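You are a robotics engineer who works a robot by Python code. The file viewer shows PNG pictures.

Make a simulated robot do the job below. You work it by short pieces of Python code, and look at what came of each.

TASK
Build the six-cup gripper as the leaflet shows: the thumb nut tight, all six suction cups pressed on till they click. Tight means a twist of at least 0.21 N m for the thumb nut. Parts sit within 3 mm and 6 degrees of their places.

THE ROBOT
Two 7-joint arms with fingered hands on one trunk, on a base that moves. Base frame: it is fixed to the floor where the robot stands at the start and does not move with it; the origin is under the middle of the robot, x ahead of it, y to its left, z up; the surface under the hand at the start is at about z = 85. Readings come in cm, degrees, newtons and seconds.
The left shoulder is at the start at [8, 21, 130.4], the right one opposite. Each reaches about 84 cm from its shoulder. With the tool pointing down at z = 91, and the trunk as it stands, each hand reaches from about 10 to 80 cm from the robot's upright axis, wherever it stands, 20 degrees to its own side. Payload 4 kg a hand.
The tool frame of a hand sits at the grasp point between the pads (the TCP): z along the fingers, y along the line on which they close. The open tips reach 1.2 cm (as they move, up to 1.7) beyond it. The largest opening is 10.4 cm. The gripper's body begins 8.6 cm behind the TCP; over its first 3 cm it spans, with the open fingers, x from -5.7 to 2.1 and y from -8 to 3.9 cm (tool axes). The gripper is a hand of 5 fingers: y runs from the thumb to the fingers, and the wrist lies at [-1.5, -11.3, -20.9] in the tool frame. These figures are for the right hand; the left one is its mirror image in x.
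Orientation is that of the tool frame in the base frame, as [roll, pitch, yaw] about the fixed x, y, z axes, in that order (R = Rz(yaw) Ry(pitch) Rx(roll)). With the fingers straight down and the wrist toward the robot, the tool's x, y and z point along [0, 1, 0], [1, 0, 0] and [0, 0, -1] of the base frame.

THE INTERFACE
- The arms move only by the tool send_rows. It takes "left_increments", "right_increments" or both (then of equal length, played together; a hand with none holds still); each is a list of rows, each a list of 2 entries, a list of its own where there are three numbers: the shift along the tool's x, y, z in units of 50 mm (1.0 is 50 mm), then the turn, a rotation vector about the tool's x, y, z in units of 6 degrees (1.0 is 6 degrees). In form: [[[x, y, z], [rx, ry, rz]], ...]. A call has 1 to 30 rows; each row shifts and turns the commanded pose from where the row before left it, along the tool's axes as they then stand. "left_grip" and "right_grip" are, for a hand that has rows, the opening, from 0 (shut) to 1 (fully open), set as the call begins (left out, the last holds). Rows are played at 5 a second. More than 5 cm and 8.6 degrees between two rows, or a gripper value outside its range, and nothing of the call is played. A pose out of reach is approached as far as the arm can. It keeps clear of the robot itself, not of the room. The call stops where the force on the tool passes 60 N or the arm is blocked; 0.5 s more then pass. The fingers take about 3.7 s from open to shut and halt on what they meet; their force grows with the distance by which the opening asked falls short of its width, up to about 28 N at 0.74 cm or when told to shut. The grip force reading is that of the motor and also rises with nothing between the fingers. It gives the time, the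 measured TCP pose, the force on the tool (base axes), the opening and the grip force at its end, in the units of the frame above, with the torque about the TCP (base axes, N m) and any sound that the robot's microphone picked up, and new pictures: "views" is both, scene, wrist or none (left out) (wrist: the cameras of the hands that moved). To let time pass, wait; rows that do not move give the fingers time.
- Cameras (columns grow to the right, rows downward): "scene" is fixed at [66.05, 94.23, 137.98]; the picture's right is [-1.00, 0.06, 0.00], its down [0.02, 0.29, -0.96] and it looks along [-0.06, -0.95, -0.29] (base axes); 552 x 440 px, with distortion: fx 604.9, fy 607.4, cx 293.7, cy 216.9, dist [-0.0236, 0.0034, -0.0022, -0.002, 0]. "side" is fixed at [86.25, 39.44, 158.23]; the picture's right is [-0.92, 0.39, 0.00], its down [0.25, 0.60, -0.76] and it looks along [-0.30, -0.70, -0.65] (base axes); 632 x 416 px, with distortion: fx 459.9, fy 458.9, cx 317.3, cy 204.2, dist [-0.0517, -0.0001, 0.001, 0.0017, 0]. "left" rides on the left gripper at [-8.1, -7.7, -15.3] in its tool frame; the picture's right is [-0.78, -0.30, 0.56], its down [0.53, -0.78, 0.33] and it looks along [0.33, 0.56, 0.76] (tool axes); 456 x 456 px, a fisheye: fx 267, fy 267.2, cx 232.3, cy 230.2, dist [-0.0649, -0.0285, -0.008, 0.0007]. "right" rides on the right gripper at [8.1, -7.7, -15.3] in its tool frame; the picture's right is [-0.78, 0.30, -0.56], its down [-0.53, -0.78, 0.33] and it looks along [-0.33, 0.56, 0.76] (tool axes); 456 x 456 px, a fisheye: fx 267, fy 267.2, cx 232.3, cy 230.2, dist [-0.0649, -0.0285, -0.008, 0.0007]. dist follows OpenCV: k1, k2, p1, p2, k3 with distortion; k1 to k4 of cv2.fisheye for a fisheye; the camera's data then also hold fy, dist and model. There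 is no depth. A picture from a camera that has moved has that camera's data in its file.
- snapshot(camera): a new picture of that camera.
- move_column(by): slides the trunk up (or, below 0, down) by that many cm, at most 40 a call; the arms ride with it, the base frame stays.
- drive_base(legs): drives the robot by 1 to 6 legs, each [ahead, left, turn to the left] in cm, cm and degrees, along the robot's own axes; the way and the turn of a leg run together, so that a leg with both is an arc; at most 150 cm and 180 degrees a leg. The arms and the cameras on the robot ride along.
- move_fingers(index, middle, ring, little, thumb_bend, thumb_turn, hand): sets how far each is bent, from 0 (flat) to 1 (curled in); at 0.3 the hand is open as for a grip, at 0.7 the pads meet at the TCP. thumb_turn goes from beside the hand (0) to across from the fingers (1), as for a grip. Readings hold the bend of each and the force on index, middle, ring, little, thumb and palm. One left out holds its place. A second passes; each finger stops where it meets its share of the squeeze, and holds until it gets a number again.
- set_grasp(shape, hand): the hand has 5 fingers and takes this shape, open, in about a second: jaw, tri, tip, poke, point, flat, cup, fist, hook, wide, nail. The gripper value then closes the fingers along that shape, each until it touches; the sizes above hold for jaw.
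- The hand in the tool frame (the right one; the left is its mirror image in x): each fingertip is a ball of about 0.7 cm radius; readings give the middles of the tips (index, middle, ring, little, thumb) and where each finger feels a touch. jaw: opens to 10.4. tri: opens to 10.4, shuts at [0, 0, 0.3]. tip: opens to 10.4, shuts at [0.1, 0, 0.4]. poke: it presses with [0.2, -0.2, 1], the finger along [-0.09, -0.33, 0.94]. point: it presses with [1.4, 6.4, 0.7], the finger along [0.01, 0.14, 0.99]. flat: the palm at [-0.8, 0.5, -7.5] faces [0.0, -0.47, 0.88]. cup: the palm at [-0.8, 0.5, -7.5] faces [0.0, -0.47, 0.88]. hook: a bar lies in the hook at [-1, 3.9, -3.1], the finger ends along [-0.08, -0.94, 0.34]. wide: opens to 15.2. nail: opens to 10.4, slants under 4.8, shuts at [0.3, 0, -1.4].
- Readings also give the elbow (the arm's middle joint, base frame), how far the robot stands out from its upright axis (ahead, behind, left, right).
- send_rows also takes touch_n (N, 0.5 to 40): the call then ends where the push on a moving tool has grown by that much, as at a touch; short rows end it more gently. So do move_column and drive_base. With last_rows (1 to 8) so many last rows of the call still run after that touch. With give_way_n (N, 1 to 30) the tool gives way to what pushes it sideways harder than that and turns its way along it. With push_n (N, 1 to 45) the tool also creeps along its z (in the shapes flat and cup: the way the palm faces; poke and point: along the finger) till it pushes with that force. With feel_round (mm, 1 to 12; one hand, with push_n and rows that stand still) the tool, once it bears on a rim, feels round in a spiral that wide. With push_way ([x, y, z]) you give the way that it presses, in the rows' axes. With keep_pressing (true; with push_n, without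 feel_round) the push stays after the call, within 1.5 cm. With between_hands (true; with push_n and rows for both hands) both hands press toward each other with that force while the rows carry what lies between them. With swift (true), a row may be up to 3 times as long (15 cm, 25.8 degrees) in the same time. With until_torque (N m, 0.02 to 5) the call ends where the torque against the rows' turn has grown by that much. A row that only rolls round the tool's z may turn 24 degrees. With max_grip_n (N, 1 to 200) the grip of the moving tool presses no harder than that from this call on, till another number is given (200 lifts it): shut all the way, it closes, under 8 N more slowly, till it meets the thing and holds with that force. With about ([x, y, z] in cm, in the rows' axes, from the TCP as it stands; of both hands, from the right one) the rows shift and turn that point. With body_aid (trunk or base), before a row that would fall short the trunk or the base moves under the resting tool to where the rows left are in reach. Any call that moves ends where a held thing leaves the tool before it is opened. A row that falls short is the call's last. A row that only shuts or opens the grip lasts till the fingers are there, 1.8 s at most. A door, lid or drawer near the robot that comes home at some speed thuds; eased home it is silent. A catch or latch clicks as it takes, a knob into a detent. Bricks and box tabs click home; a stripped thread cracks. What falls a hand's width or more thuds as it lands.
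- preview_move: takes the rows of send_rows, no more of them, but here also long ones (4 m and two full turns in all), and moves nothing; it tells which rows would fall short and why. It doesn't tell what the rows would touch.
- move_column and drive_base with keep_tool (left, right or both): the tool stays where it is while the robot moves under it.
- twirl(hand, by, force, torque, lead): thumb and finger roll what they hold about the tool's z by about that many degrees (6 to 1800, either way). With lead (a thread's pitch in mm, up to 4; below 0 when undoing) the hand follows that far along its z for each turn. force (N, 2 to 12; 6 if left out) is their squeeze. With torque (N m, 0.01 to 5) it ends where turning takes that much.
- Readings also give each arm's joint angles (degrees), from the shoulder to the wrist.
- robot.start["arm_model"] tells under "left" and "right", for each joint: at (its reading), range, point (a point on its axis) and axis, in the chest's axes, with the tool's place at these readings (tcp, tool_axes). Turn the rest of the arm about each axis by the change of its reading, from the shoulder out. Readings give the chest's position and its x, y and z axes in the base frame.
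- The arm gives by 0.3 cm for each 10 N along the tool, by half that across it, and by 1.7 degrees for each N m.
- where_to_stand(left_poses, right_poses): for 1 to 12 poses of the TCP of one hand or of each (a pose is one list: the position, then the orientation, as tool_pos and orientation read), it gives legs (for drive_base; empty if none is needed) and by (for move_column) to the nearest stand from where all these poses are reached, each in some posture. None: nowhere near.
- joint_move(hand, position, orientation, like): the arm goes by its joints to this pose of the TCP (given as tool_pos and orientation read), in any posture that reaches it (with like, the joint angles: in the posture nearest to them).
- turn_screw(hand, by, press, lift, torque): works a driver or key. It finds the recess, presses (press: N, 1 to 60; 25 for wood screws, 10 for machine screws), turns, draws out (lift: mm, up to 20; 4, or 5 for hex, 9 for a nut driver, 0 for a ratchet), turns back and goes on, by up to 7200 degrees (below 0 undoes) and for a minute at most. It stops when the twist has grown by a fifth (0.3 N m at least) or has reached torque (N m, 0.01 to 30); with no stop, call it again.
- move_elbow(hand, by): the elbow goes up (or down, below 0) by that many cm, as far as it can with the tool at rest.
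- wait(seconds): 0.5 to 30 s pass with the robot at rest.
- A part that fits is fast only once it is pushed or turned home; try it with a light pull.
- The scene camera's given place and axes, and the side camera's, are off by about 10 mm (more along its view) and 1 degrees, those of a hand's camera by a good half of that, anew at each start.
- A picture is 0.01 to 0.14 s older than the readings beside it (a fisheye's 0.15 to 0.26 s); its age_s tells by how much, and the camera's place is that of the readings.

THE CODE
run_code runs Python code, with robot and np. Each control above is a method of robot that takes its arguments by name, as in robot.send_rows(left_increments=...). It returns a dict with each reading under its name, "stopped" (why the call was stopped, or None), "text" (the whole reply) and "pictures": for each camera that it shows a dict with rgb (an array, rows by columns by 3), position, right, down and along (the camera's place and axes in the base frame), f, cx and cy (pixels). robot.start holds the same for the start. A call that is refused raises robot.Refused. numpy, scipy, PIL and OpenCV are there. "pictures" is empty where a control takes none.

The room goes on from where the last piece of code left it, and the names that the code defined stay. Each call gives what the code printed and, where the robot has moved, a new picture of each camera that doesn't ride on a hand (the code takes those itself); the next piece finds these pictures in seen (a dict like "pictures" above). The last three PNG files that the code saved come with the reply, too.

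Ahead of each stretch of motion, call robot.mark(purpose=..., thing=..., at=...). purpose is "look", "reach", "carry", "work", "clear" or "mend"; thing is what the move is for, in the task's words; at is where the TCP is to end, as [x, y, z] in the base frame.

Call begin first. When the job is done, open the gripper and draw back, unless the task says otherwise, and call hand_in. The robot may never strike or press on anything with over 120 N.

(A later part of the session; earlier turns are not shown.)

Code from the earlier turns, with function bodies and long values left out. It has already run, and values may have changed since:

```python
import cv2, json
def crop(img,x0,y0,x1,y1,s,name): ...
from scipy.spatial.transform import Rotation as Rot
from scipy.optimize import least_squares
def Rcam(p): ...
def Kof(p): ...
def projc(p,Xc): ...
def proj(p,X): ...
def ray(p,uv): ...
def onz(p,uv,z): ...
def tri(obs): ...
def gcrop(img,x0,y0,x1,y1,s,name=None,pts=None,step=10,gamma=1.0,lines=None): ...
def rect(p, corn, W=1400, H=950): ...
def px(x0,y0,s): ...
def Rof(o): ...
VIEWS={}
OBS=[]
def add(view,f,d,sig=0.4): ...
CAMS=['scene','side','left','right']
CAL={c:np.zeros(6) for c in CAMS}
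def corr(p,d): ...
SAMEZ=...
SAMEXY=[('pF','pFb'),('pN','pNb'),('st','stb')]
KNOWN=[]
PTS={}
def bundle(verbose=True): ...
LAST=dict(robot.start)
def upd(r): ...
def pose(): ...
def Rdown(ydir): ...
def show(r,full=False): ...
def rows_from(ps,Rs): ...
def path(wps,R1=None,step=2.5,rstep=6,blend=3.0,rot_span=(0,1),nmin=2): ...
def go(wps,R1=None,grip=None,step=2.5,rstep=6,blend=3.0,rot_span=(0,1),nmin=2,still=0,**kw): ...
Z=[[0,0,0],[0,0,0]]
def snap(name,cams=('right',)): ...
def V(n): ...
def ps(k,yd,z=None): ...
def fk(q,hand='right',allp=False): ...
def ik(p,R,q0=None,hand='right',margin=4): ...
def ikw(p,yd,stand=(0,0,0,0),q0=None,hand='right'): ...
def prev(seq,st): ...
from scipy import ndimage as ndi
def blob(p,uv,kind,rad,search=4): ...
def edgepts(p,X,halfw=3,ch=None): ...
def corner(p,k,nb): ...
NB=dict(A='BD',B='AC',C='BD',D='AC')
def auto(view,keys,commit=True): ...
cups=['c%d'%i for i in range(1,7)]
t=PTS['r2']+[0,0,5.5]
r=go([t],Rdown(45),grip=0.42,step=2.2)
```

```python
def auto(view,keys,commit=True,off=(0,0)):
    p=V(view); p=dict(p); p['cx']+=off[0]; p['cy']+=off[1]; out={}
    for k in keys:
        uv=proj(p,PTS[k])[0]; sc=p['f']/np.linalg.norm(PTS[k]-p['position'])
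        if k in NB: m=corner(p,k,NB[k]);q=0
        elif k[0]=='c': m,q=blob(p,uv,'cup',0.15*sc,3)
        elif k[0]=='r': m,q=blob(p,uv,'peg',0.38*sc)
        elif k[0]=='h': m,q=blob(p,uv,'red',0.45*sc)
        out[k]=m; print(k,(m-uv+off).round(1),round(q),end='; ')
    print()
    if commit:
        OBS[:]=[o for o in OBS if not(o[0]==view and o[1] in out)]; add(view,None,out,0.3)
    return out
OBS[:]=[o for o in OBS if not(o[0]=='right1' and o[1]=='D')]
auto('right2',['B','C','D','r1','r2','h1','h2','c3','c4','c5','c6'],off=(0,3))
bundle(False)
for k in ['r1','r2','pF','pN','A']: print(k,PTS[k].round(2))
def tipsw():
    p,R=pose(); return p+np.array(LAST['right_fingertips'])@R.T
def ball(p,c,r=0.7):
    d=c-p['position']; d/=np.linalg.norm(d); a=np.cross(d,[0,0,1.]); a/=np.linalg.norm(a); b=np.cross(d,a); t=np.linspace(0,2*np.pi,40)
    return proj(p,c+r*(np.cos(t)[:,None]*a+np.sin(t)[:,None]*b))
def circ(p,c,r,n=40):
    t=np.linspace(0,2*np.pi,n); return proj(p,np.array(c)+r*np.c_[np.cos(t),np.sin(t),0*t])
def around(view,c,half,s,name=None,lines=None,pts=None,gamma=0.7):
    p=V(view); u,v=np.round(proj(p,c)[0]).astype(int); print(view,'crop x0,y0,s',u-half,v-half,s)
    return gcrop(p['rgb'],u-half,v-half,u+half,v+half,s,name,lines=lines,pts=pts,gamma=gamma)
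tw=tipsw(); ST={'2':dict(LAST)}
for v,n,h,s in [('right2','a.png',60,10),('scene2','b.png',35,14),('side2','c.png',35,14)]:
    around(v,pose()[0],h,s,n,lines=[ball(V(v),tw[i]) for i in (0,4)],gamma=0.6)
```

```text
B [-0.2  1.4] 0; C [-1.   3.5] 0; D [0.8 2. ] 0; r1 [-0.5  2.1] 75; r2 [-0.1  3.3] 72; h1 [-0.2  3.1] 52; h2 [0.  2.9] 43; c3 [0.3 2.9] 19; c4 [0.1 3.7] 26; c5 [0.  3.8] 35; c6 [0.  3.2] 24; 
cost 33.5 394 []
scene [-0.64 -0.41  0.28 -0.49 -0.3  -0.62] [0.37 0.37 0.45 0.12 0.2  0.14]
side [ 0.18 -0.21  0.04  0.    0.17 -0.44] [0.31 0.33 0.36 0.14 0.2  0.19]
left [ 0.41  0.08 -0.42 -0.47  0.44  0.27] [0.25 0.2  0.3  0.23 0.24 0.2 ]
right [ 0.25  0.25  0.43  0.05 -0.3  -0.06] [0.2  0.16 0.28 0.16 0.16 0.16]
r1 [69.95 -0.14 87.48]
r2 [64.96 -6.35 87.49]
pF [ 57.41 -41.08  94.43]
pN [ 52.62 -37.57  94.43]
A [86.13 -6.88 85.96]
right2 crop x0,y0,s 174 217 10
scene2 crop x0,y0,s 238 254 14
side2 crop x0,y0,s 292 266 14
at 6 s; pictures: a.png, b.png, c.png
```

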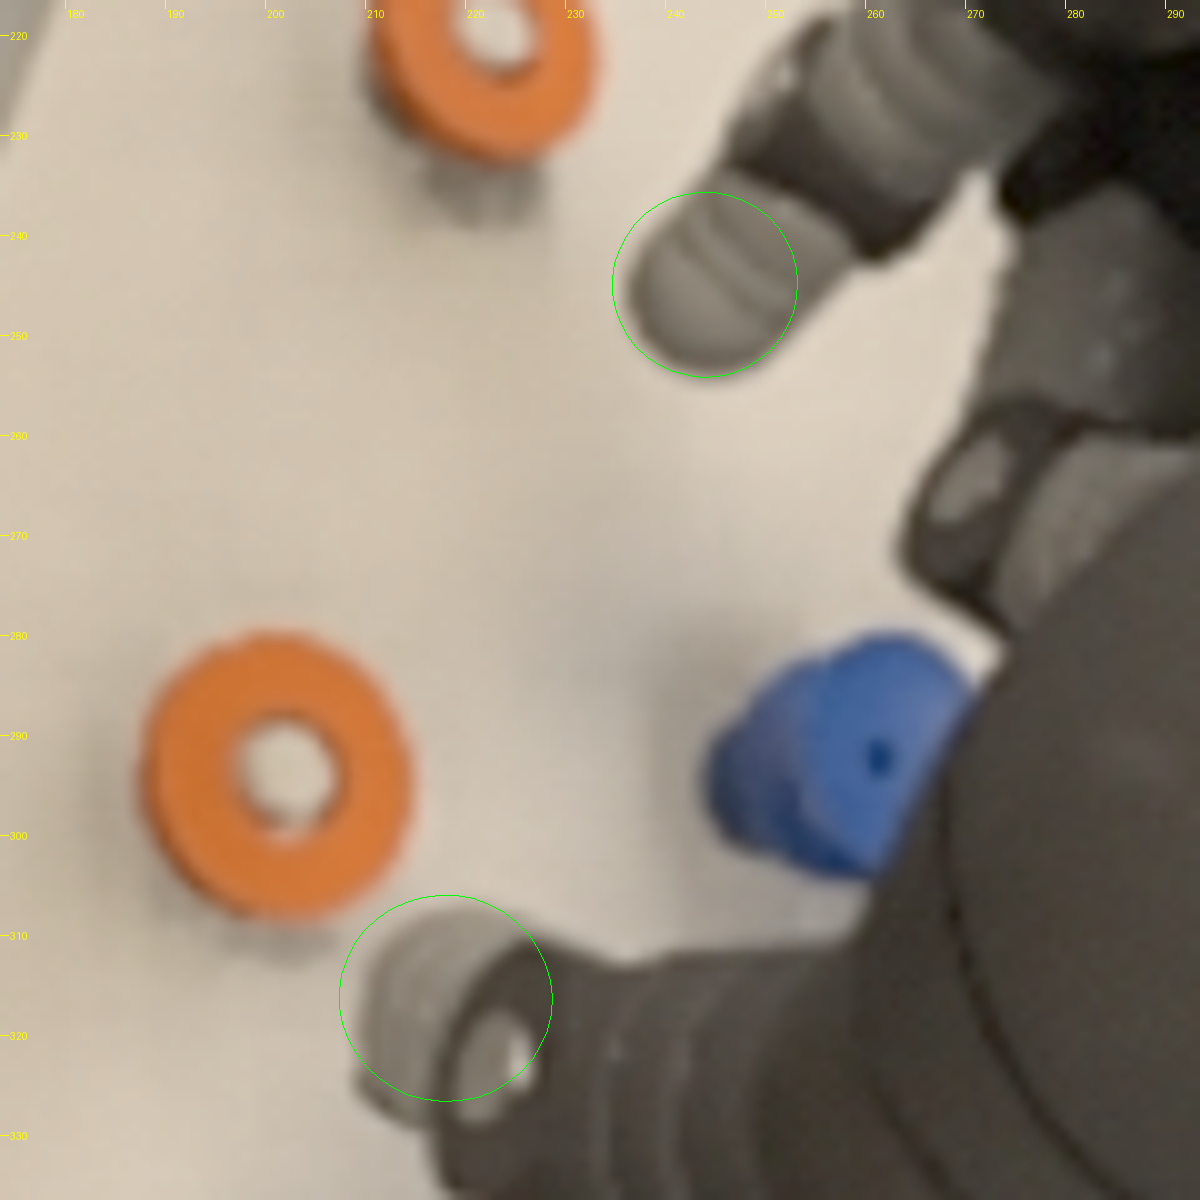

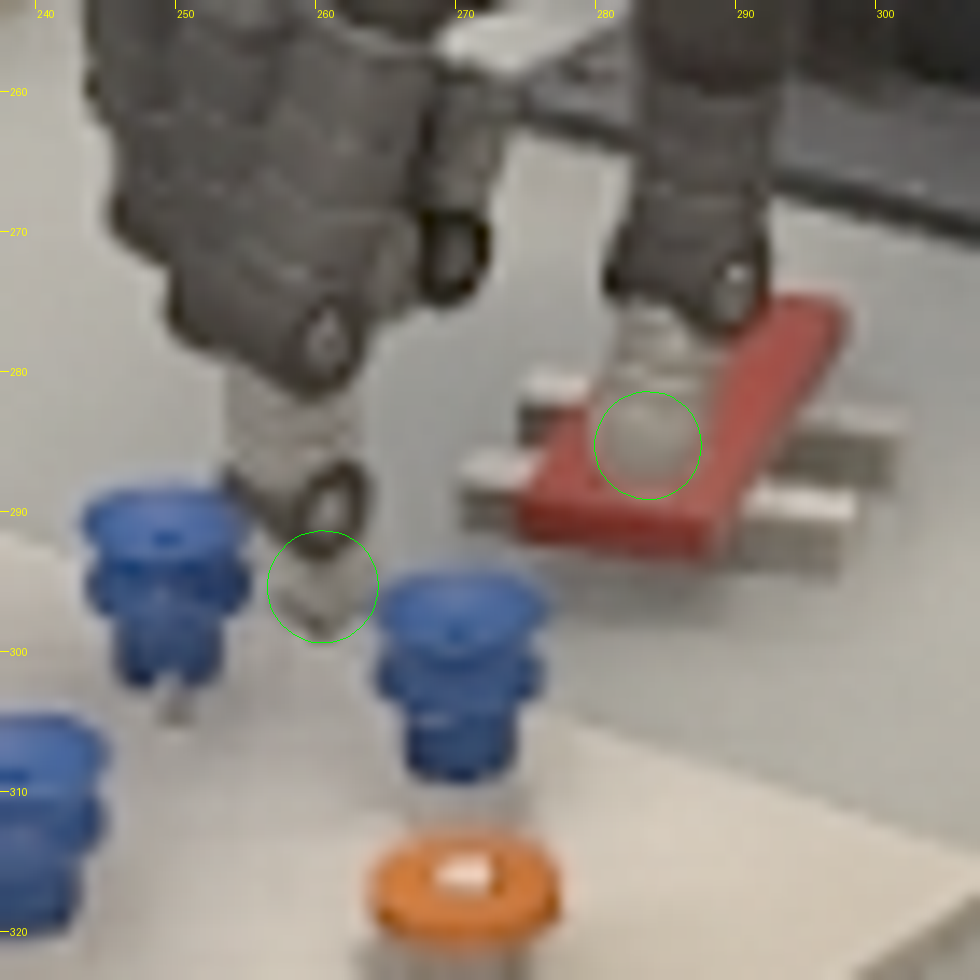

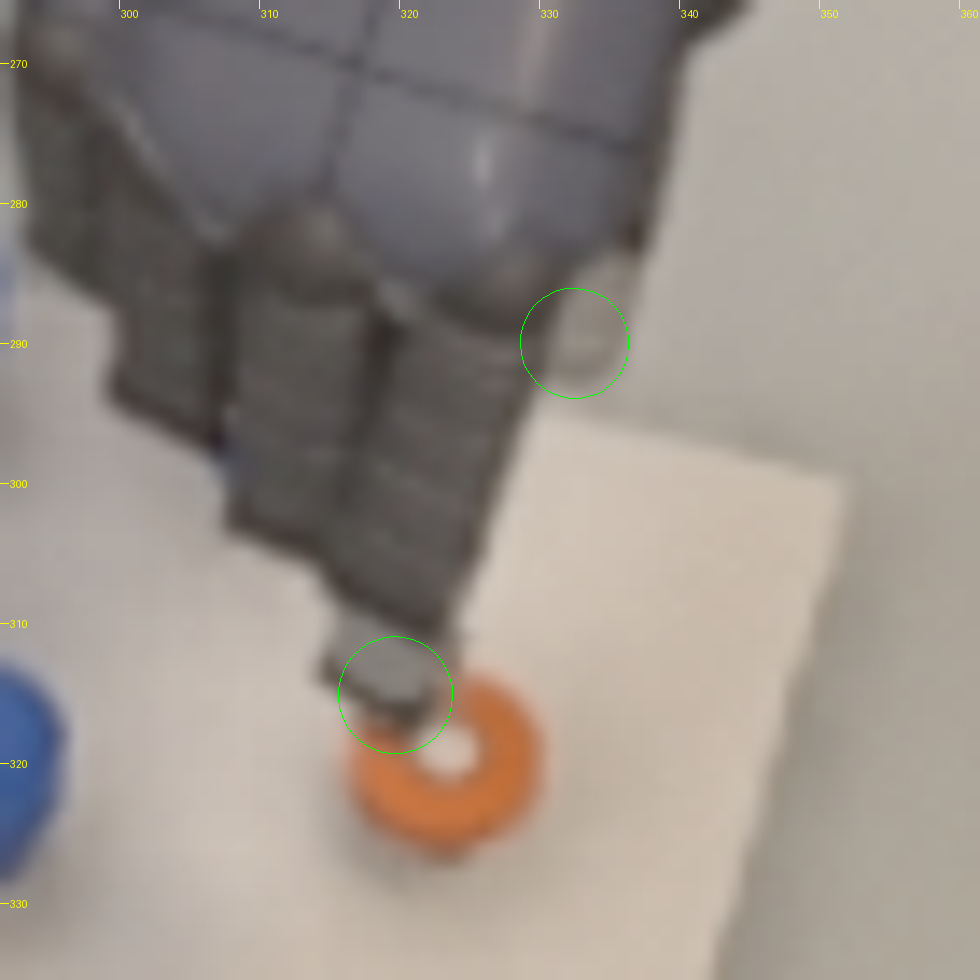

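```python
KNOWN+= [('ti2',tw[0],[.03]*3),('tt2',tw[4],[.03]*3)]
add('right2',px(174,217,10),dict(ti2=(713,289),tt2=(463,1008)),0.6)
add('scene2',px(238,254,14),dict(tt2=(644,440)),0.5)
add('side2',px(292,266,14),dict(tt2=(574,332)),0.8)
bundle(False)
def outline(p,X,ch,halfw=3):
    # refine the silhouette of the convex set of points X; returns sub-pixel edge points
    uv=proj(p,X); h=cv2.convexHull(uv.astype(np.float32))[:,0].astype(float); h=np.vstack([h,h[:1]])
    L=np.r_[0,np.cumsum(np.linalg.norm(np.diff(h,axis=0),axis=1))]; t=np.linspace(0,L[-1],48,endpoint=False)
    q=np.c_[np.interp(t,L,h[:,0]),np.interp(t,L,h[:,1])]; d=np.roll(q,-1,0)-np.roll(q,1,0); d/=np.linalg.norm(d,axis=1)[:,None]; n=np.c_[d[:,1],-d[:,0]]
    if np.mean(np.sum(n*(q-q.mean(0)),1))<0: n=-n
    g=np.arange(-halfw,halfw+.01,.1); S=q[:,None]+g[None,:,None]*n[:,None]
    val=ndi.map_coordinates(ndi.gaussian_filter(ch,.6),[S[...,1],S[...,0]],order=3); dd=-np.gradient(val,axis=1); i=dd.argmax(1)
    return S[np.arange(len(S)),i],dd.max(1)*10
def chan(p,kind):
    a=np.asarray(p['rgb']).astype(float)
    return {'orange':a[...,0]-a[...,2],'blue':a[...,2]-a[...,0],'brass':(a[...,0]+a[...,1])/2-a[...,2],'dark':-a.mean(2),'red':a[...,0]-a[...,1],'nb':-a[...,2],'nr':-a[...,0]}[kind]
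def cyl(c,prof,n=48):
    t=np.linspace(0,2*np.pi,n,endpoint=False); e=np.c_[np.cos(t),np.sin(t),0*t]
    return np.vstack([np.array(c)+r*e+[0,0,z] for r,z in prof])
def hulld(uv,pts):
    from scipy.spatial import ConvexHull
    eq=ConvexHull(uv).equations; return (pts@eq[:,:2].T+eq[:,2]).max(1)
def hull(p,X):
    h=cv2.convexHull(proj(p,X).astype(np.float32))[:,0]; return np.vstack([h,h[:1]])
def fitsil(views,model,x0,kind,halfw=3,minq=8,prior=None):
    x=np.array(x0,float)
    for it in range(3):
        E=[]
        for v in views:
            p=V(v); e,q=outline(p,model(x),chan(p,kind),halfw if it==0 else 2); E.append((p,e[q>minq]))
        s=least_squares(lambda x:np.concatenate([hulld(proj(p,model(x)),e) for p,e in E]+([(x-x0)/np.array(prior)*.3] if prior is not None else [])),x,loss='cauchy',f_scale=.4); x=s.x
    return x,np.median(np.abs(s.fun))
for k,vs in [('r2',['right0','right1','right2','scene0','side0','left0']),('r1',['right0','right1','right2','scene0','side0','left0'])]:
    x,e=fitsil(vs,lambda x:cyl(x[:3],[(x[3],x[4]/2),(x[3],-x[4]/2)]),list(PTS[k]-[0,0,.3])+[1.2,.35],'orange'); print(k,PTS[k].round(2),x.round(2),e); PTS['R'+k]=x[:3]
```

```text
cost 34.2 408 []
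scene [-0.63 -0.34  0.31 -0.5  -0.29 -0.62] [0.32 0.25 0.38 0.12 0.16 0.13]
side [ 0.19 -0.12  0.11  0.01  0.18 -0.43] [0.28 0.23 0.27 0.14 0.18 0.15]
left [ 0.43  0.11 -0.35 -0.48  0.45  0.29] [0.2  0.17 0.19 0.21 0.23 0.18]
right [ 0.18  0.27  0.48  0.04 -0.3  -0.06] [0.07 0.06 0.09 0.14 0.13 0.13]
r2 [64.94 -6.32 87.41] [64.94 -6.36 87.23  1.22  0.36] 0.19589426141638455
r1 [69.93 -0.12 87.41] [69.95 -0.16 87.23  1.22  0.32] 0.110802549199299
at 6 s; pictures: none, as the robot has not moved
```

```python
t=np.array([64.94,-6.35,87.56])
robot.mark(purpose='reach',thing='first orange seal ring',at=t.tolist())
r=go([t+[0,0,2.5],t],Rdown(45),grip=0.33,step=1.3,blend=1.5); show(r)
p,R=pose()
if np.linalg.norm(p-t)<0.16:
    r=upd(robot.send_rows(right_increments=[Z],right_grip=0,max_grip_n=8)); show(r)
snap('3',('right','scene','side'))
tw=tipsw()
for v,n,h,s in [('right3','a.png',60,10),('scene3','b.png',35,14)]:
    around(v,pose()[0],h,s,n,lines=[ball(V(v),tw[i]) for i in (0,4)]+[circ(V(v),PTS['Rr2']+[0,0,.17],1.2)],gamma=0.6)
```

```text
time: 7.7
right_tool_pos: [65.16, -6.59, 87.53]
right_orientation: [-179.8, -0.2, 135.0]
right_contact_force: [-0.2, -0.7, 0.1]
right_wrist_torque: [0.02, 0.0, 0.02]
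right_width: 3.3
right_grasp_force: 0.1
right_finger forces: [0.1, 0.0, 0.0, 0.0, 0.0, 0.0]
right_fingertips: [[-0.03, 2.35, 0.39], [-0.9, -0.41, -4.69], [-2.45, -0.63, -5.5], [-3.74, -0.83, -6.16], [0.03, -2.55, 0.25]]
right_joint angles: [11.8, 19.0, -11.2, 81.3, 20.4, -66.8, -28.0]
right joints allow a turn about the tool's z of: [160.0, -110.0]
trunk travel left (down, up): [-67.9, 16.1]
right3 crop x0,y0,s 178 218 10
scene3 crop x0,y0,s 235 280 14
at 8 s; pictures: scene, side, a.png, b.png
```

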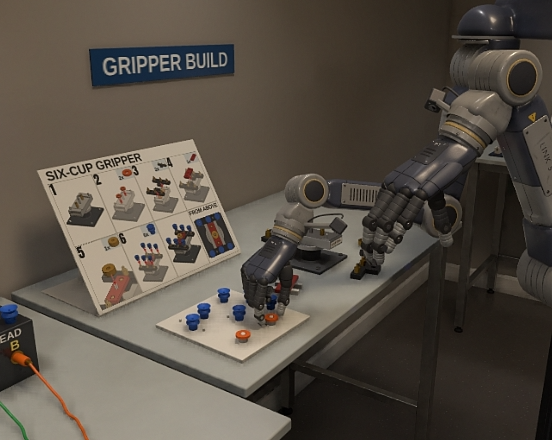

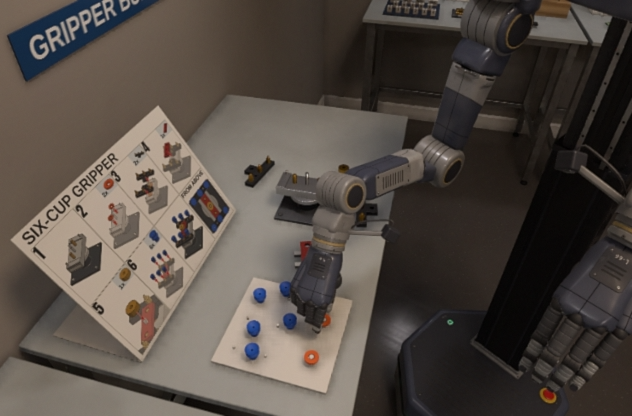

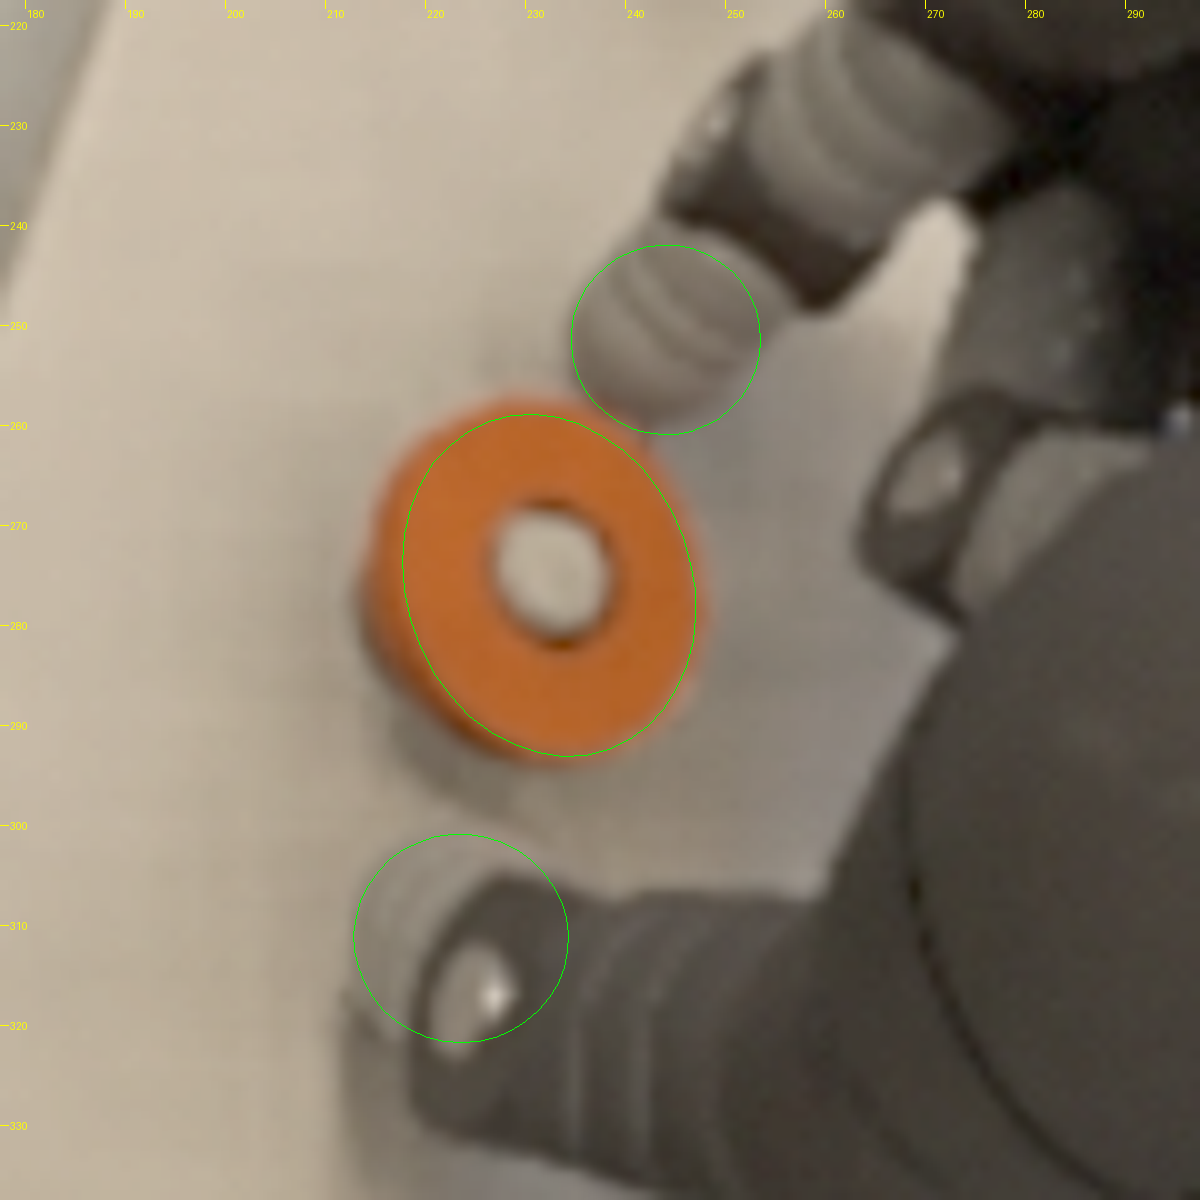

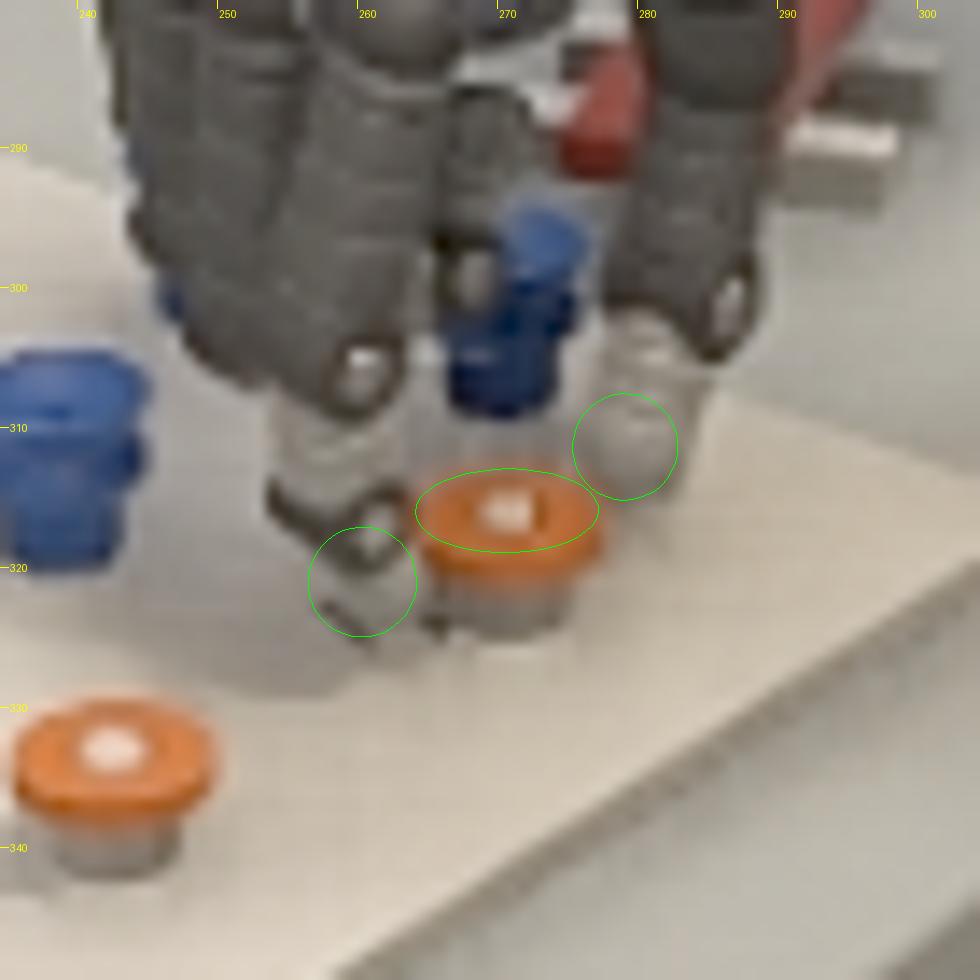

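```python
r=robot.snapshot(camera='right'); print(r['text']); 
def toolfrom(pic):
    return pic
p0=VIEWS['right0'][1]; R0=Rof(robot.start['right_orientation']); 
RTC=R0.T@Rcam(p0); PTC=R0.T@(p0['position']-np.array(robot.start['right_tool_pos'])); print(PTC,RTC)
for n in ['right1','right2','right3']:
    q=VIEWS[n][1]; R=Rcam(q)@RTC.T; print(n,(q['position']-R@PTC).round(2),Rot.from_matrix(R).as_euler('xyz',degrees=True).round(2))
q=r['pictures']['right']; R=Rcam(q)@RTC.T; print((q['position']-R@PTC).round(2),Rot.from_matrix(R).as_euler('xyz',degrees=True).round(2))
VIEWS['right3']=('right',q)
gcrop(V('right3')['rgb'],0,0,456,456,3,'a.png',step=50,pts=proj(V('right3'),np.array(list(PTS.values()))))
```

```text
taken
[  8.23656586  -7.73083469 -15.14653022] [[-0.77530409 -0.53683468 -0.33273427]
 [ 0.29784079 -0.77532784  0.55691795]
 [-0.55695101  0.33267893  0.76100611]]
right1 [ 65.94  -9.99 106.  ] [-1.7985e+02 -1.5000e-01  1.0932e+02]
right2 [64.59 -5.9  93.14] [1.7982e+02 1.5000e-01 1.3474e+02]
right3 [65.09 -6.48 87.36] [-179.86   -0.21  134.87]
[65.09 -6.48 87.36] [-179.86   -0.21  134.87]
at 8 s; pictures: a.png
```

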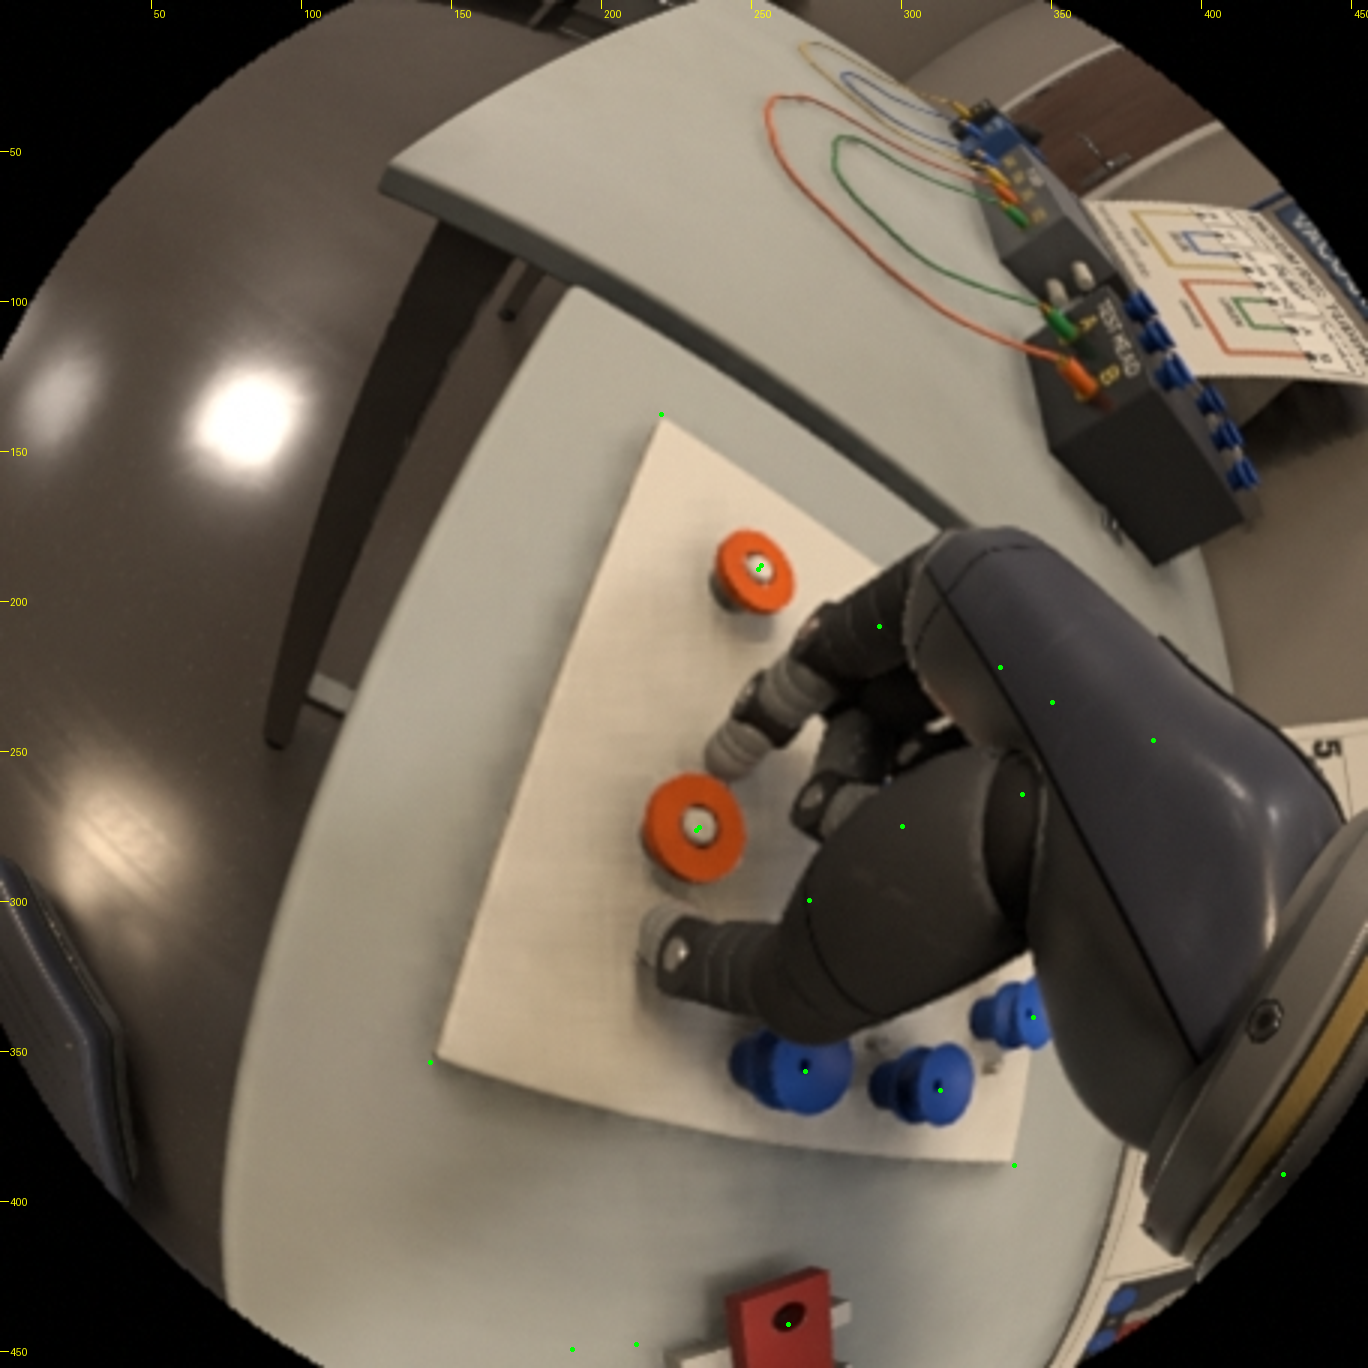

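```python
auto('right3',['B','C','D','r1','r2','h1','c3','c4','c5'],off=(0,-1))
def pnp(view,sp=1.0,sr=1.0):
    p=V(view); os_=[o for o in OBS if o[0]==view and o[1] in PTS and o[1][:2] not in('ti','tt')]
    X=np.array([PTS[o[1]] for o in os_]); uv=np.array([o[2] for o in os_]); sg=np.array([o[3] for o in os_])[:,None]
    s=least_squares(lambda d:np.r_[((proj(corr(p,d),X)-uv)/sg).ravel(),d[:3]/sp,d[3:]/sr],np.zeros(6))
    return corr(p,s.x),s.cost
def tool_of(q):
    # tool pose from a calibrated camera pose
    d=CAL['right']; Rn=Rcam(q)@Rot.from_rotvec(np.radians(d[3:])).as_matrix().T; pn=q['position']-Rn@d[:3]
    R=Rn@RTC.T; return pn-R@PTC,R
def eul(R): return Rot.from_matrix(R).as_euler('xyz',degrees=True).round(2)
for n in ['right0','right1','right2','right3']:
    q,c=pnp(n); p,R=tool_of(q); print(n,p.round(2),eul(R),round(c,1))
```

```text
B [0.3 0.9] 0; C [ 2.  -1.9] 0; D [-0.8 -1.4] 0; r1 [-0.4  0.8] 85; r2 [-0.3 -1. ] 72; h1 [ 0.  -2.2] 49; c3 [-1.4 -1.3] 29; c4 [-1.  -1.6] 38; c5 [-0.3 -2. ] 39; 
right0 [ 54.3  -20.46 106.06] [-1.799e+02 -1.000e-02  8.986e+01] 3.5
right1 [ 65.79 -10.06 106.06] [-1.7993e+02 -4.0000e-02  1.0937e+02] 2.5
right2 [64.64 -5.85 93.08] [1.7976e+02 7.0000e-02 1.3479e+02] 2.0
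right3 [64.88 -6.53 87.6 ] [-1.7993e+02 -1.1000e-01  1.3481e+02] 3.2
at 8 s; pictures: none, as the robot has not moved
```

```python
PTC=np.array([8.1,-7.7,-15.3])
def setview(n,st,cmd=None):
    q=dict(VIEWS[n][1]); q.setdefault('raw',(q['position'].copy(),Rcam(q))); pc,Rc=q['raw']
    R1=Rc@RTC.T; p1=pc-R1@PTC; p2=np.array(st['right_tool_pos']); R2=Rof(st['right_orientation'])
    Ps=[p1,p2];Rs=[R1,R2]
    if cmd is not None: Ps+=[cmd[0]];Rs+=[cmd[1]]
    p=np.mean(Ps,0); R=Rot.from_matrix(Rs).mean().as_matrix()
    q['position']=p+R@PTC; q['right'],q['down'],q['along']=(R@RTC).T; VIEWS[n]=('right',q); return p,R
ST['3']=dict(LAST)
setview('right0',robot.start); setview('right1',dict(right_tool_pos=[65.9,-10.09,105.97],right_orientation=[-179.9,0,109.5]))
setview('right2',ST['2']); setview('right3',ST['3'])
VE={}
def V(n): return corr(VIEWS[n][1],CAL[VIEWS[n][0]]+VE.get(n,0))
DIST=[]
def bundle(verbose=False):
    from collections import defaultdict
    by=defaultdict(list)
    for v,k,uv,s in OBS: by[k].append((v,uv))
    kn={k[0]:k for k in KNOWN}
    names=[k for k in by if len(by[k])>=2 or k in kn]
    X0=[]
    for k in names:
        if k in PTS: X0.append(PTS[k])
        elif k in kn: pp,RR=tool_of(V(kn[k][1])); X0.append(pp+RR@kn[k][2])
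        else: X0.append(tri([(V(v),uv) for v,uv in by[k]])[0])
    idx={k:i for i,k in enumerate(names)}
    hv=[v for v in VIEWS if VIEWS[v][0] in('left','right') and any(o[0]==v for o in OBS)]
    vo={v:[o for o in OBS if o[0]==v and o[1] in idx] for v in VIEWS}
    vo={v:([idx[o[1]] for o in os_],np.array([o[2] for o in os_]),np.array([o[3] for o in os_])[:,None],Rcam(VIEWS[v][1])) for v,os_ in vo.items() if os_}
    n0=24+6*len(hv); rv=lambda d:cv2.Rodrigues(np.radians(d))[0]
    def res(x,det=False):
        cal={c:x[6*i:6*i+6] for i,c in enumerate(CAMS)}; X=x[n0:].reshape(-1,3); r=[]; D=[]; TP={}
        for v,(ii,uv,sg,R) in vo.items():
            c,p=VIEWS[v]; d=cal[c]
            if v in hv:
                e=x[24+6*hv.index(v):][:6]; d=d+e; r.append(e/np.array([.08]*3+[.09]*3))
            pc=p['position']+R@d[:3]; Rc=R@rv(d[3:])
            if c=='right':
                Rn=Rc@rv(cal[c][3:]).T; Rt=Rn@RTC.T; TP[v]=(pc-Rn@cal[c][:3]-Rt@PTC,Rt)
            e=projc(p,(X[ii]-pc)@Rc)-uv; r.append((e/sg).ravel())
            if det: D+= [(v,names[i],np.round(ee,1).tolist()) for i,ee,s_ in zip(ii,e,sg) if np.hypot(*ee)>2.5*s_]
        for c in CAMS:
            s=np.array([.7,.7,1.2,.7,.7,.7])*(1 if c in('scene','side') else .55); r.append(cal[c]/s)
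        for g in SAMEZ:
            g=[idx[k] for k in g if k in idx]
            if len(g)>1: r.append((X[g,2]-X[g,2].mean())/0.02)
        for a,b in SAMEXY:
            if a in idx and b in idx: r.append((X[idx[a],:2]-X[idx[b],:2])/0.02)
        for a,b,L in DIST:
            if a in idx and b in idx: r.append([(np.linalg.norm(X[idx[a],:2]-X[idx[b],:2])-L)/0.02])
        for k,v,xyz in KNOWN:
            if k in idx: r.append((X[idx[k]]-TP[v][0]-TP[v][1]@xyz)/0.06)
        return D if det else np.concatenate(r)
    x0=np.concatenate([CAL[c] for c in CAMS]+[VE.get(v,np.zeros(6)) for v in hv]+X0)
    s=least_squares(res,x0,loss='soft_l1',f_scale=2.0,ftol=1e-5)
    for i,c in enumerate(CAMS): CAL[c]=s.x[6*i:6*i+6]
    for i,v in enumerate(hv): VE[v]=s.x[24+6*i:][:6]
    sd=np.sqrt(np.diag(np.linalg.pinv(s.jac.T@s.jac)))
    for k in names: PTS[k]=s.x[n0:].reshape(-1,3)[idx[k]]
    print('cost',round(s.cost,1),len(s.fun),res(s.x,True))
    print('right cal',np.round(CAL['right'],2),np.round(sd[18:24],2))
    for k in (names if verbose is True else verbose or []): print(k,np.round(PTS[k],2),np.round(sd[n0:].reshape(-1,3)[idx[k]],2))
ft2=np.array(ST['2']['right_fingertips']);ft3=np.array(ST['3']['right_fingertips'])
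KNOWN=[('ti2','right2',ft2[0]),('tt2','right2',ft2[4]),('ti3','right3',ft3[0]),('tt3','right3',ft3[4])]
add('right3',px(178,218,10),dict(ti3=(652,338),tt3=(455,925)),1.0)
add('scene3',px(235,280,14),dict(tt3=(637,448)),0.6)
bundle(['r1','r2','pF','pN','st','A'])
for n in ['right0','right1','right2','right3']:
    p,R=tool_of(V(n)); print(n,p.round(2),eul(R),VE[n].round(2))
ringm=lambda x:cyl(x[:3],[(x[3],x[4]/2),(x[3],-x[4]/2)])
for k in ['r1','r2']:
    x,e=fitsil(['right0','right1','right2','right3','scene0','side0','left0'],ringm,list(PTS[k]-[0,0,.2])+[1.2,.35],'orange'); print(k,x.round(2),e); PTS['R'+k]=x[:3]
print('ring in tool',(R.T@(PTS['Rr2']-p)).round(2))
```

```text
cost 32.2 444 []
right cal [-0.15  0.22  0.47  0.04 -0.12  0.01] [0.06 0.06 0.09 0.15 0.14 0.15]
r1 [ 7.001e+01 -1.000e-02  8.720e+01] [0.09 0.08 0.11]
r2 [64.98 -6.21 87.21] [0.08 0.07 0.11]
pF [ 57.38 -41.07  94.2 ] [0.15 0.25 0.15]
pN [ 52.56 -37.53  94.19] [0.12 0.18 0.15]
st [ 54.92 -39.31  95.17] [0.13 0.19 0.16]
A [86.25 -6.77 85.7 ] [0.14 0.11 0.11]
right0 [ 54.26 -20.43 105.96] [-1.7988e+02 -1.0000e-02  8.9890e+01] [ 0.01  0.01  0.   -0.02 -0.01  0.01]
right1 [ 65.84 -10.01 105.95] [-1.7986e+02 -5.0000e-02  1.0941e+02] [ 0.02  0.03 -0.05 -0.01  0.01 -0.02]
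right2 [64.72 -5.81 92.93] [1.7978e+02 1.1000e-01 1.3487e+02] [ 0.03 -0.03  0.22  0.05 -0.01 -0.01]
right3 [64.99 -6.49 87.42] [-179.84   -0.19  134.91] [-0.04 -0.02 -0.09 -0.01  0.02  0.02]
r1 [ 7.003e+01 -2.000e-02  8.705e+01  1.240e+00  2.400e-01] 0.09986871458120206
r2 [65.   -6.24 87.06  1.25  0.3 ] 0.10326869827413532
ring in tool [0.17 0.19 0.36]
at 8 s; pictures: none, as the robot has not moved
```

```python
np.set_printoptions(suppress=True)
CMD=[p.copy(),R.copy()]   # best estimate of the commanded pose
CMD[1]=Rot.from_matrix([R,Rof([-179.8,-0.1,135.1])]).mean().as_matrix()
def meas(): return np.array(LAST['right_tool_pos'],float),Rof(LAST['right_orientation'])
def pose(): return CMD[0].copy(),CMD[1].copy()
def send(rows,**kw):
    r=upd(robot.send_rows(right_increments=rows,**kw))
    p,R=pose()
    for a,b in rows: p=p+R@np.array(a)*5; R=R@Rot.from_rotvec(np.radians(np.array(b)*6.)).as_matrix()
    m,Rm=meas()
    if r['stopped'] or 'push_n' in kw or 'give_way_n' in kw: CMD[:]=[m,Rm]
    else:
        print('meas-cmd',(m-p).round(2),np.degrees(Rot.from_matrix(Rm@R.T).as_rotvec()).round(2)); CMD[:]=[p,R]
    return r
def go(wps,R1=None,grip=None,step=2.5,rstep=6,blend=3.0,rot_span=(0,1),nmin=2,still=0,**kw):
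    rows=path(wps,R1,step,rstep,blend,rot_span,nmin)
    rows=rows+[Z]*min(still,30-len(rows))
    if grip is not None: kw['right_grip']=grip
    return send(rows,**kw)
def show(r):
    skip=('left_','chest','stands','robot x','right_elbow','right_shape','right_bend','right joints allow','trunk travel left (down, up): [-67.9')
    print(' | '.join(l.replace('right_','') for l in r['text'].split('\n') if not l.startswith(skip)))
t=PTS['Rr2']+Rdown(45)@np.array([0,0.04,-0.35])
robot.mark(purpose='reach',thing='first orange seal ring',at=t.round(1).tolist())
r=go([t],Rdown(45),nmin=1); show(r)
r=send([Z],right_grip=0,max_grip_n=8); show(r)
def look(n,cams=('right','scene','side')):
    snap(n,cams); ST[n]=dict(LAST); return setview('right'+n,LAST)
print(look('4')[0])
def tipsw(n): 
    p,R=tool_of(V('right'+n)); return p+np.array(ST[n]['right_fingertips'])@R.T
tw=tipsw('4')
for v,n,h,s in [('right4','a.png',60,10),('scene4','b.png',35,14)]:
    around(v,pose()[0],h,s,n,lines=[ball(V(v),tw[i]) for i in (0,4)]+[circ(V(v),PTS['Rr2']+[0,0,.15],1.22)],gamma=0.6)
```

```text
meas-cmd [-0.09  0.06  0.15] [-0.07  0.21  0.  ]
time: 8.3 | tool_pos: [64.94, -6.15, 87.56] | orientation: [-179.8, -0.1, 135.0] | contact_force: [0.0, 0.3, 0.2] | wrist_torque: [-0.01, -0.01, 0.0] | width: 3.3 | grasp_force: 0.0 | finger forces: [0.0, 0.0, 0.1, 0.0, 0.0, 0.1] | fingertips: [[-0.03, 2.35, 0.39], [-0.9, -0.41, -4.69], [-2.45, -0.63, -5.5], [-3.74, -0.83, -6.16], [0.03, -2.55, 0.25]] | joint angles: [11.4, 19.1, -11.4, 81.3, 20.1, -66.6, -27.5]
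meas-cmd [-0.1   0.06  0.16] [-0.07  0.21  0.  ]
time: 9.8 | tool_pos: [64.93, -6.15, 87.57] | orientation: [-179.8, -0.1, 135.0] | contact_force: [-0.2, 0.4, -1.0] | mean force: [-0.06, 0.17, -0.02] | wrist_torque: [0.01, -0.02, 0.02] | width: 2.22 | grasp_force: 7.7 | finger forces: [6.5, 0.0, 0.0, 0.0, 6.5, 0.1] | fingertips: [[-0.04, 1.65, 0.23], [-0.83, -0.37, -5.32], [-2.55, -0.66, -6.1], [-3.59, -0.77, -6.71], [0.02, -1.92, 0.28]] | touch: [[0.06, 1.1, 0.29], -, -, -, [-0.1, -1.29, 0.32]] | joint angles: [11.4, 19.1, -11.4, 81.3, 20.1, -66.6, -27.5]
[64.90347461 -6.18360016 87.45236354]
right4 crop x0,y0,s 177 218 10
scene4 crop x0,y0,s 236 280 14
at 10 s; pictures: scene, side, a.png, b.png
```

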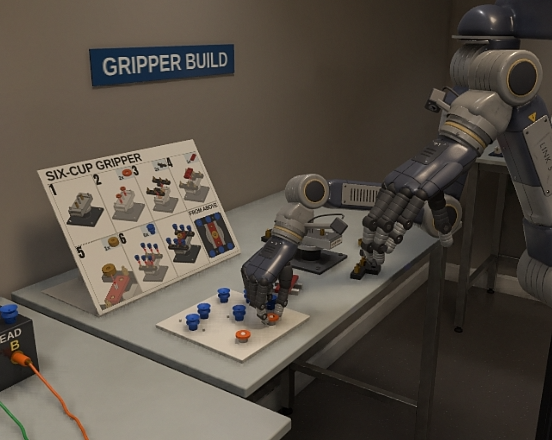

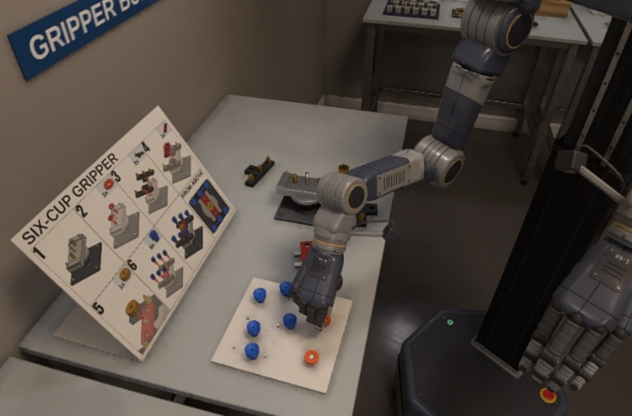

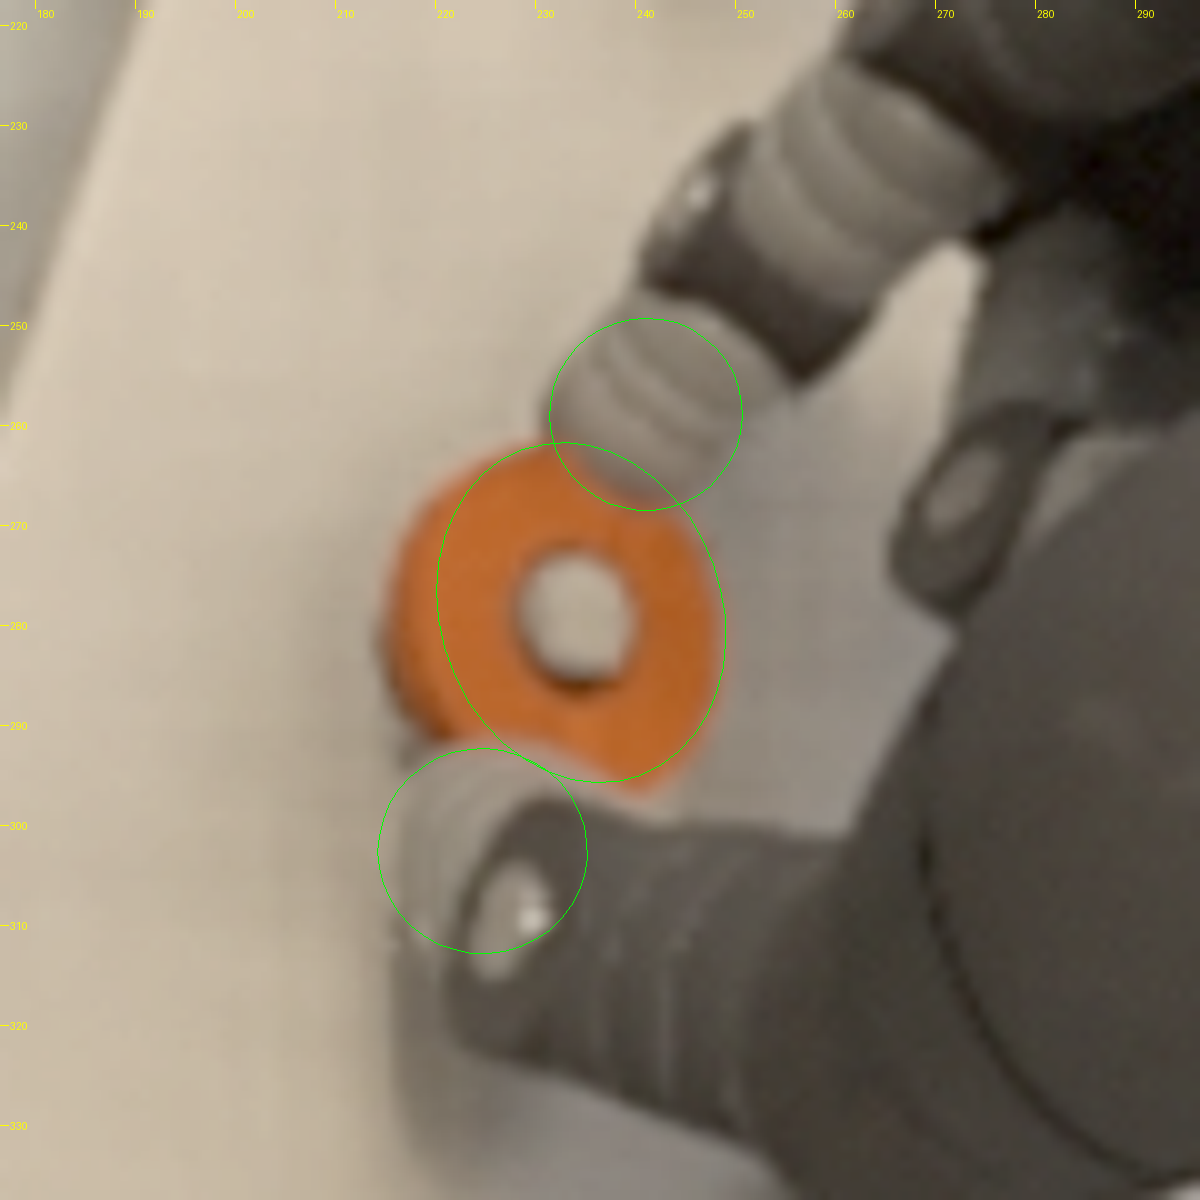

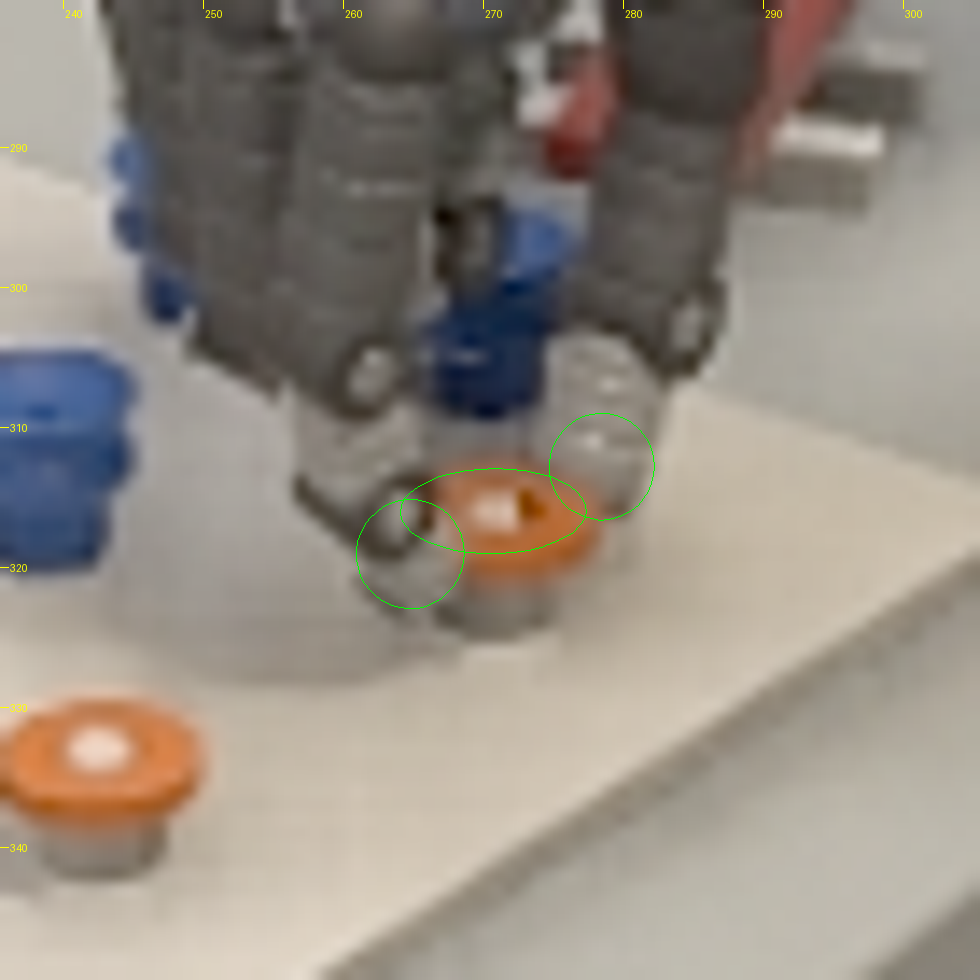

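```python
p,R=pose(); t=np.r_[PTS['pF'][:2],97.0]
robot.mark(purpose='carry',thing='first orange seal ring',at=[57.4,-41.1,93.2])
r=go([p+[0,0,7],t+[1,5,2],t],Rdown(50),step=3.0,blend=4); show(r)
print(look('5')[0])
gcrop(V('right5')['rgb'],0,0,456,456,3,'a.png',step=50,pts=proj(V('right5'),np.array(list(PTS.values()))))
kp=np.array([PTS[k] for k in ['pF','pN','st','pFb','pNb','stb']])
around('scene5',PTS['st'],40,14,'b.png',pts=proj(V('scene5'),kp))
around('right5',PTS['stb'],75,9,'c.png',pts=proj(V('right5'),kp))
```

```text
meas-cmd [0.27 0.2  0.2 ] [-0.09  0.21  0.2 ]
time: 14.7 | tool_pos: [57.65, -40.87, 97.2] | orientation: [-179.8, -0.1, 140.2] | contact_force: [-0.1, -0.1, -0.2] | wrist_torque: [0.01, 0.0, 0.01] | width: 2.21 | grasp_force: 7.8 | finger forces: [6.4, 0.0, 0.0, 0.0, 6.3, 0.1] | fingertips: [[-0.04, 1.65, 0.23], [-0.76, -0.23, -5.95], [-2.56, -0.49, -6.56], [-3.72, -0.5, -6.91], [0.02, -1.92, 0.28]] | touch: [[0.01, 1.01, 0.39], -, -, -, [0.04, -1.24, 0.25]] | joint angles: [53.6, 27.7, 8.6, 89.5, 36.4, -113.4, -75.9]
[ 57.58136585 -40.84582594  97.09252517]
scene5 crop x0,y0,s 271 179 14
right5 crop x0,y0,s 94 202 9
at 15 s; pictures: scene, side, a.png, b.png, c.png
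```

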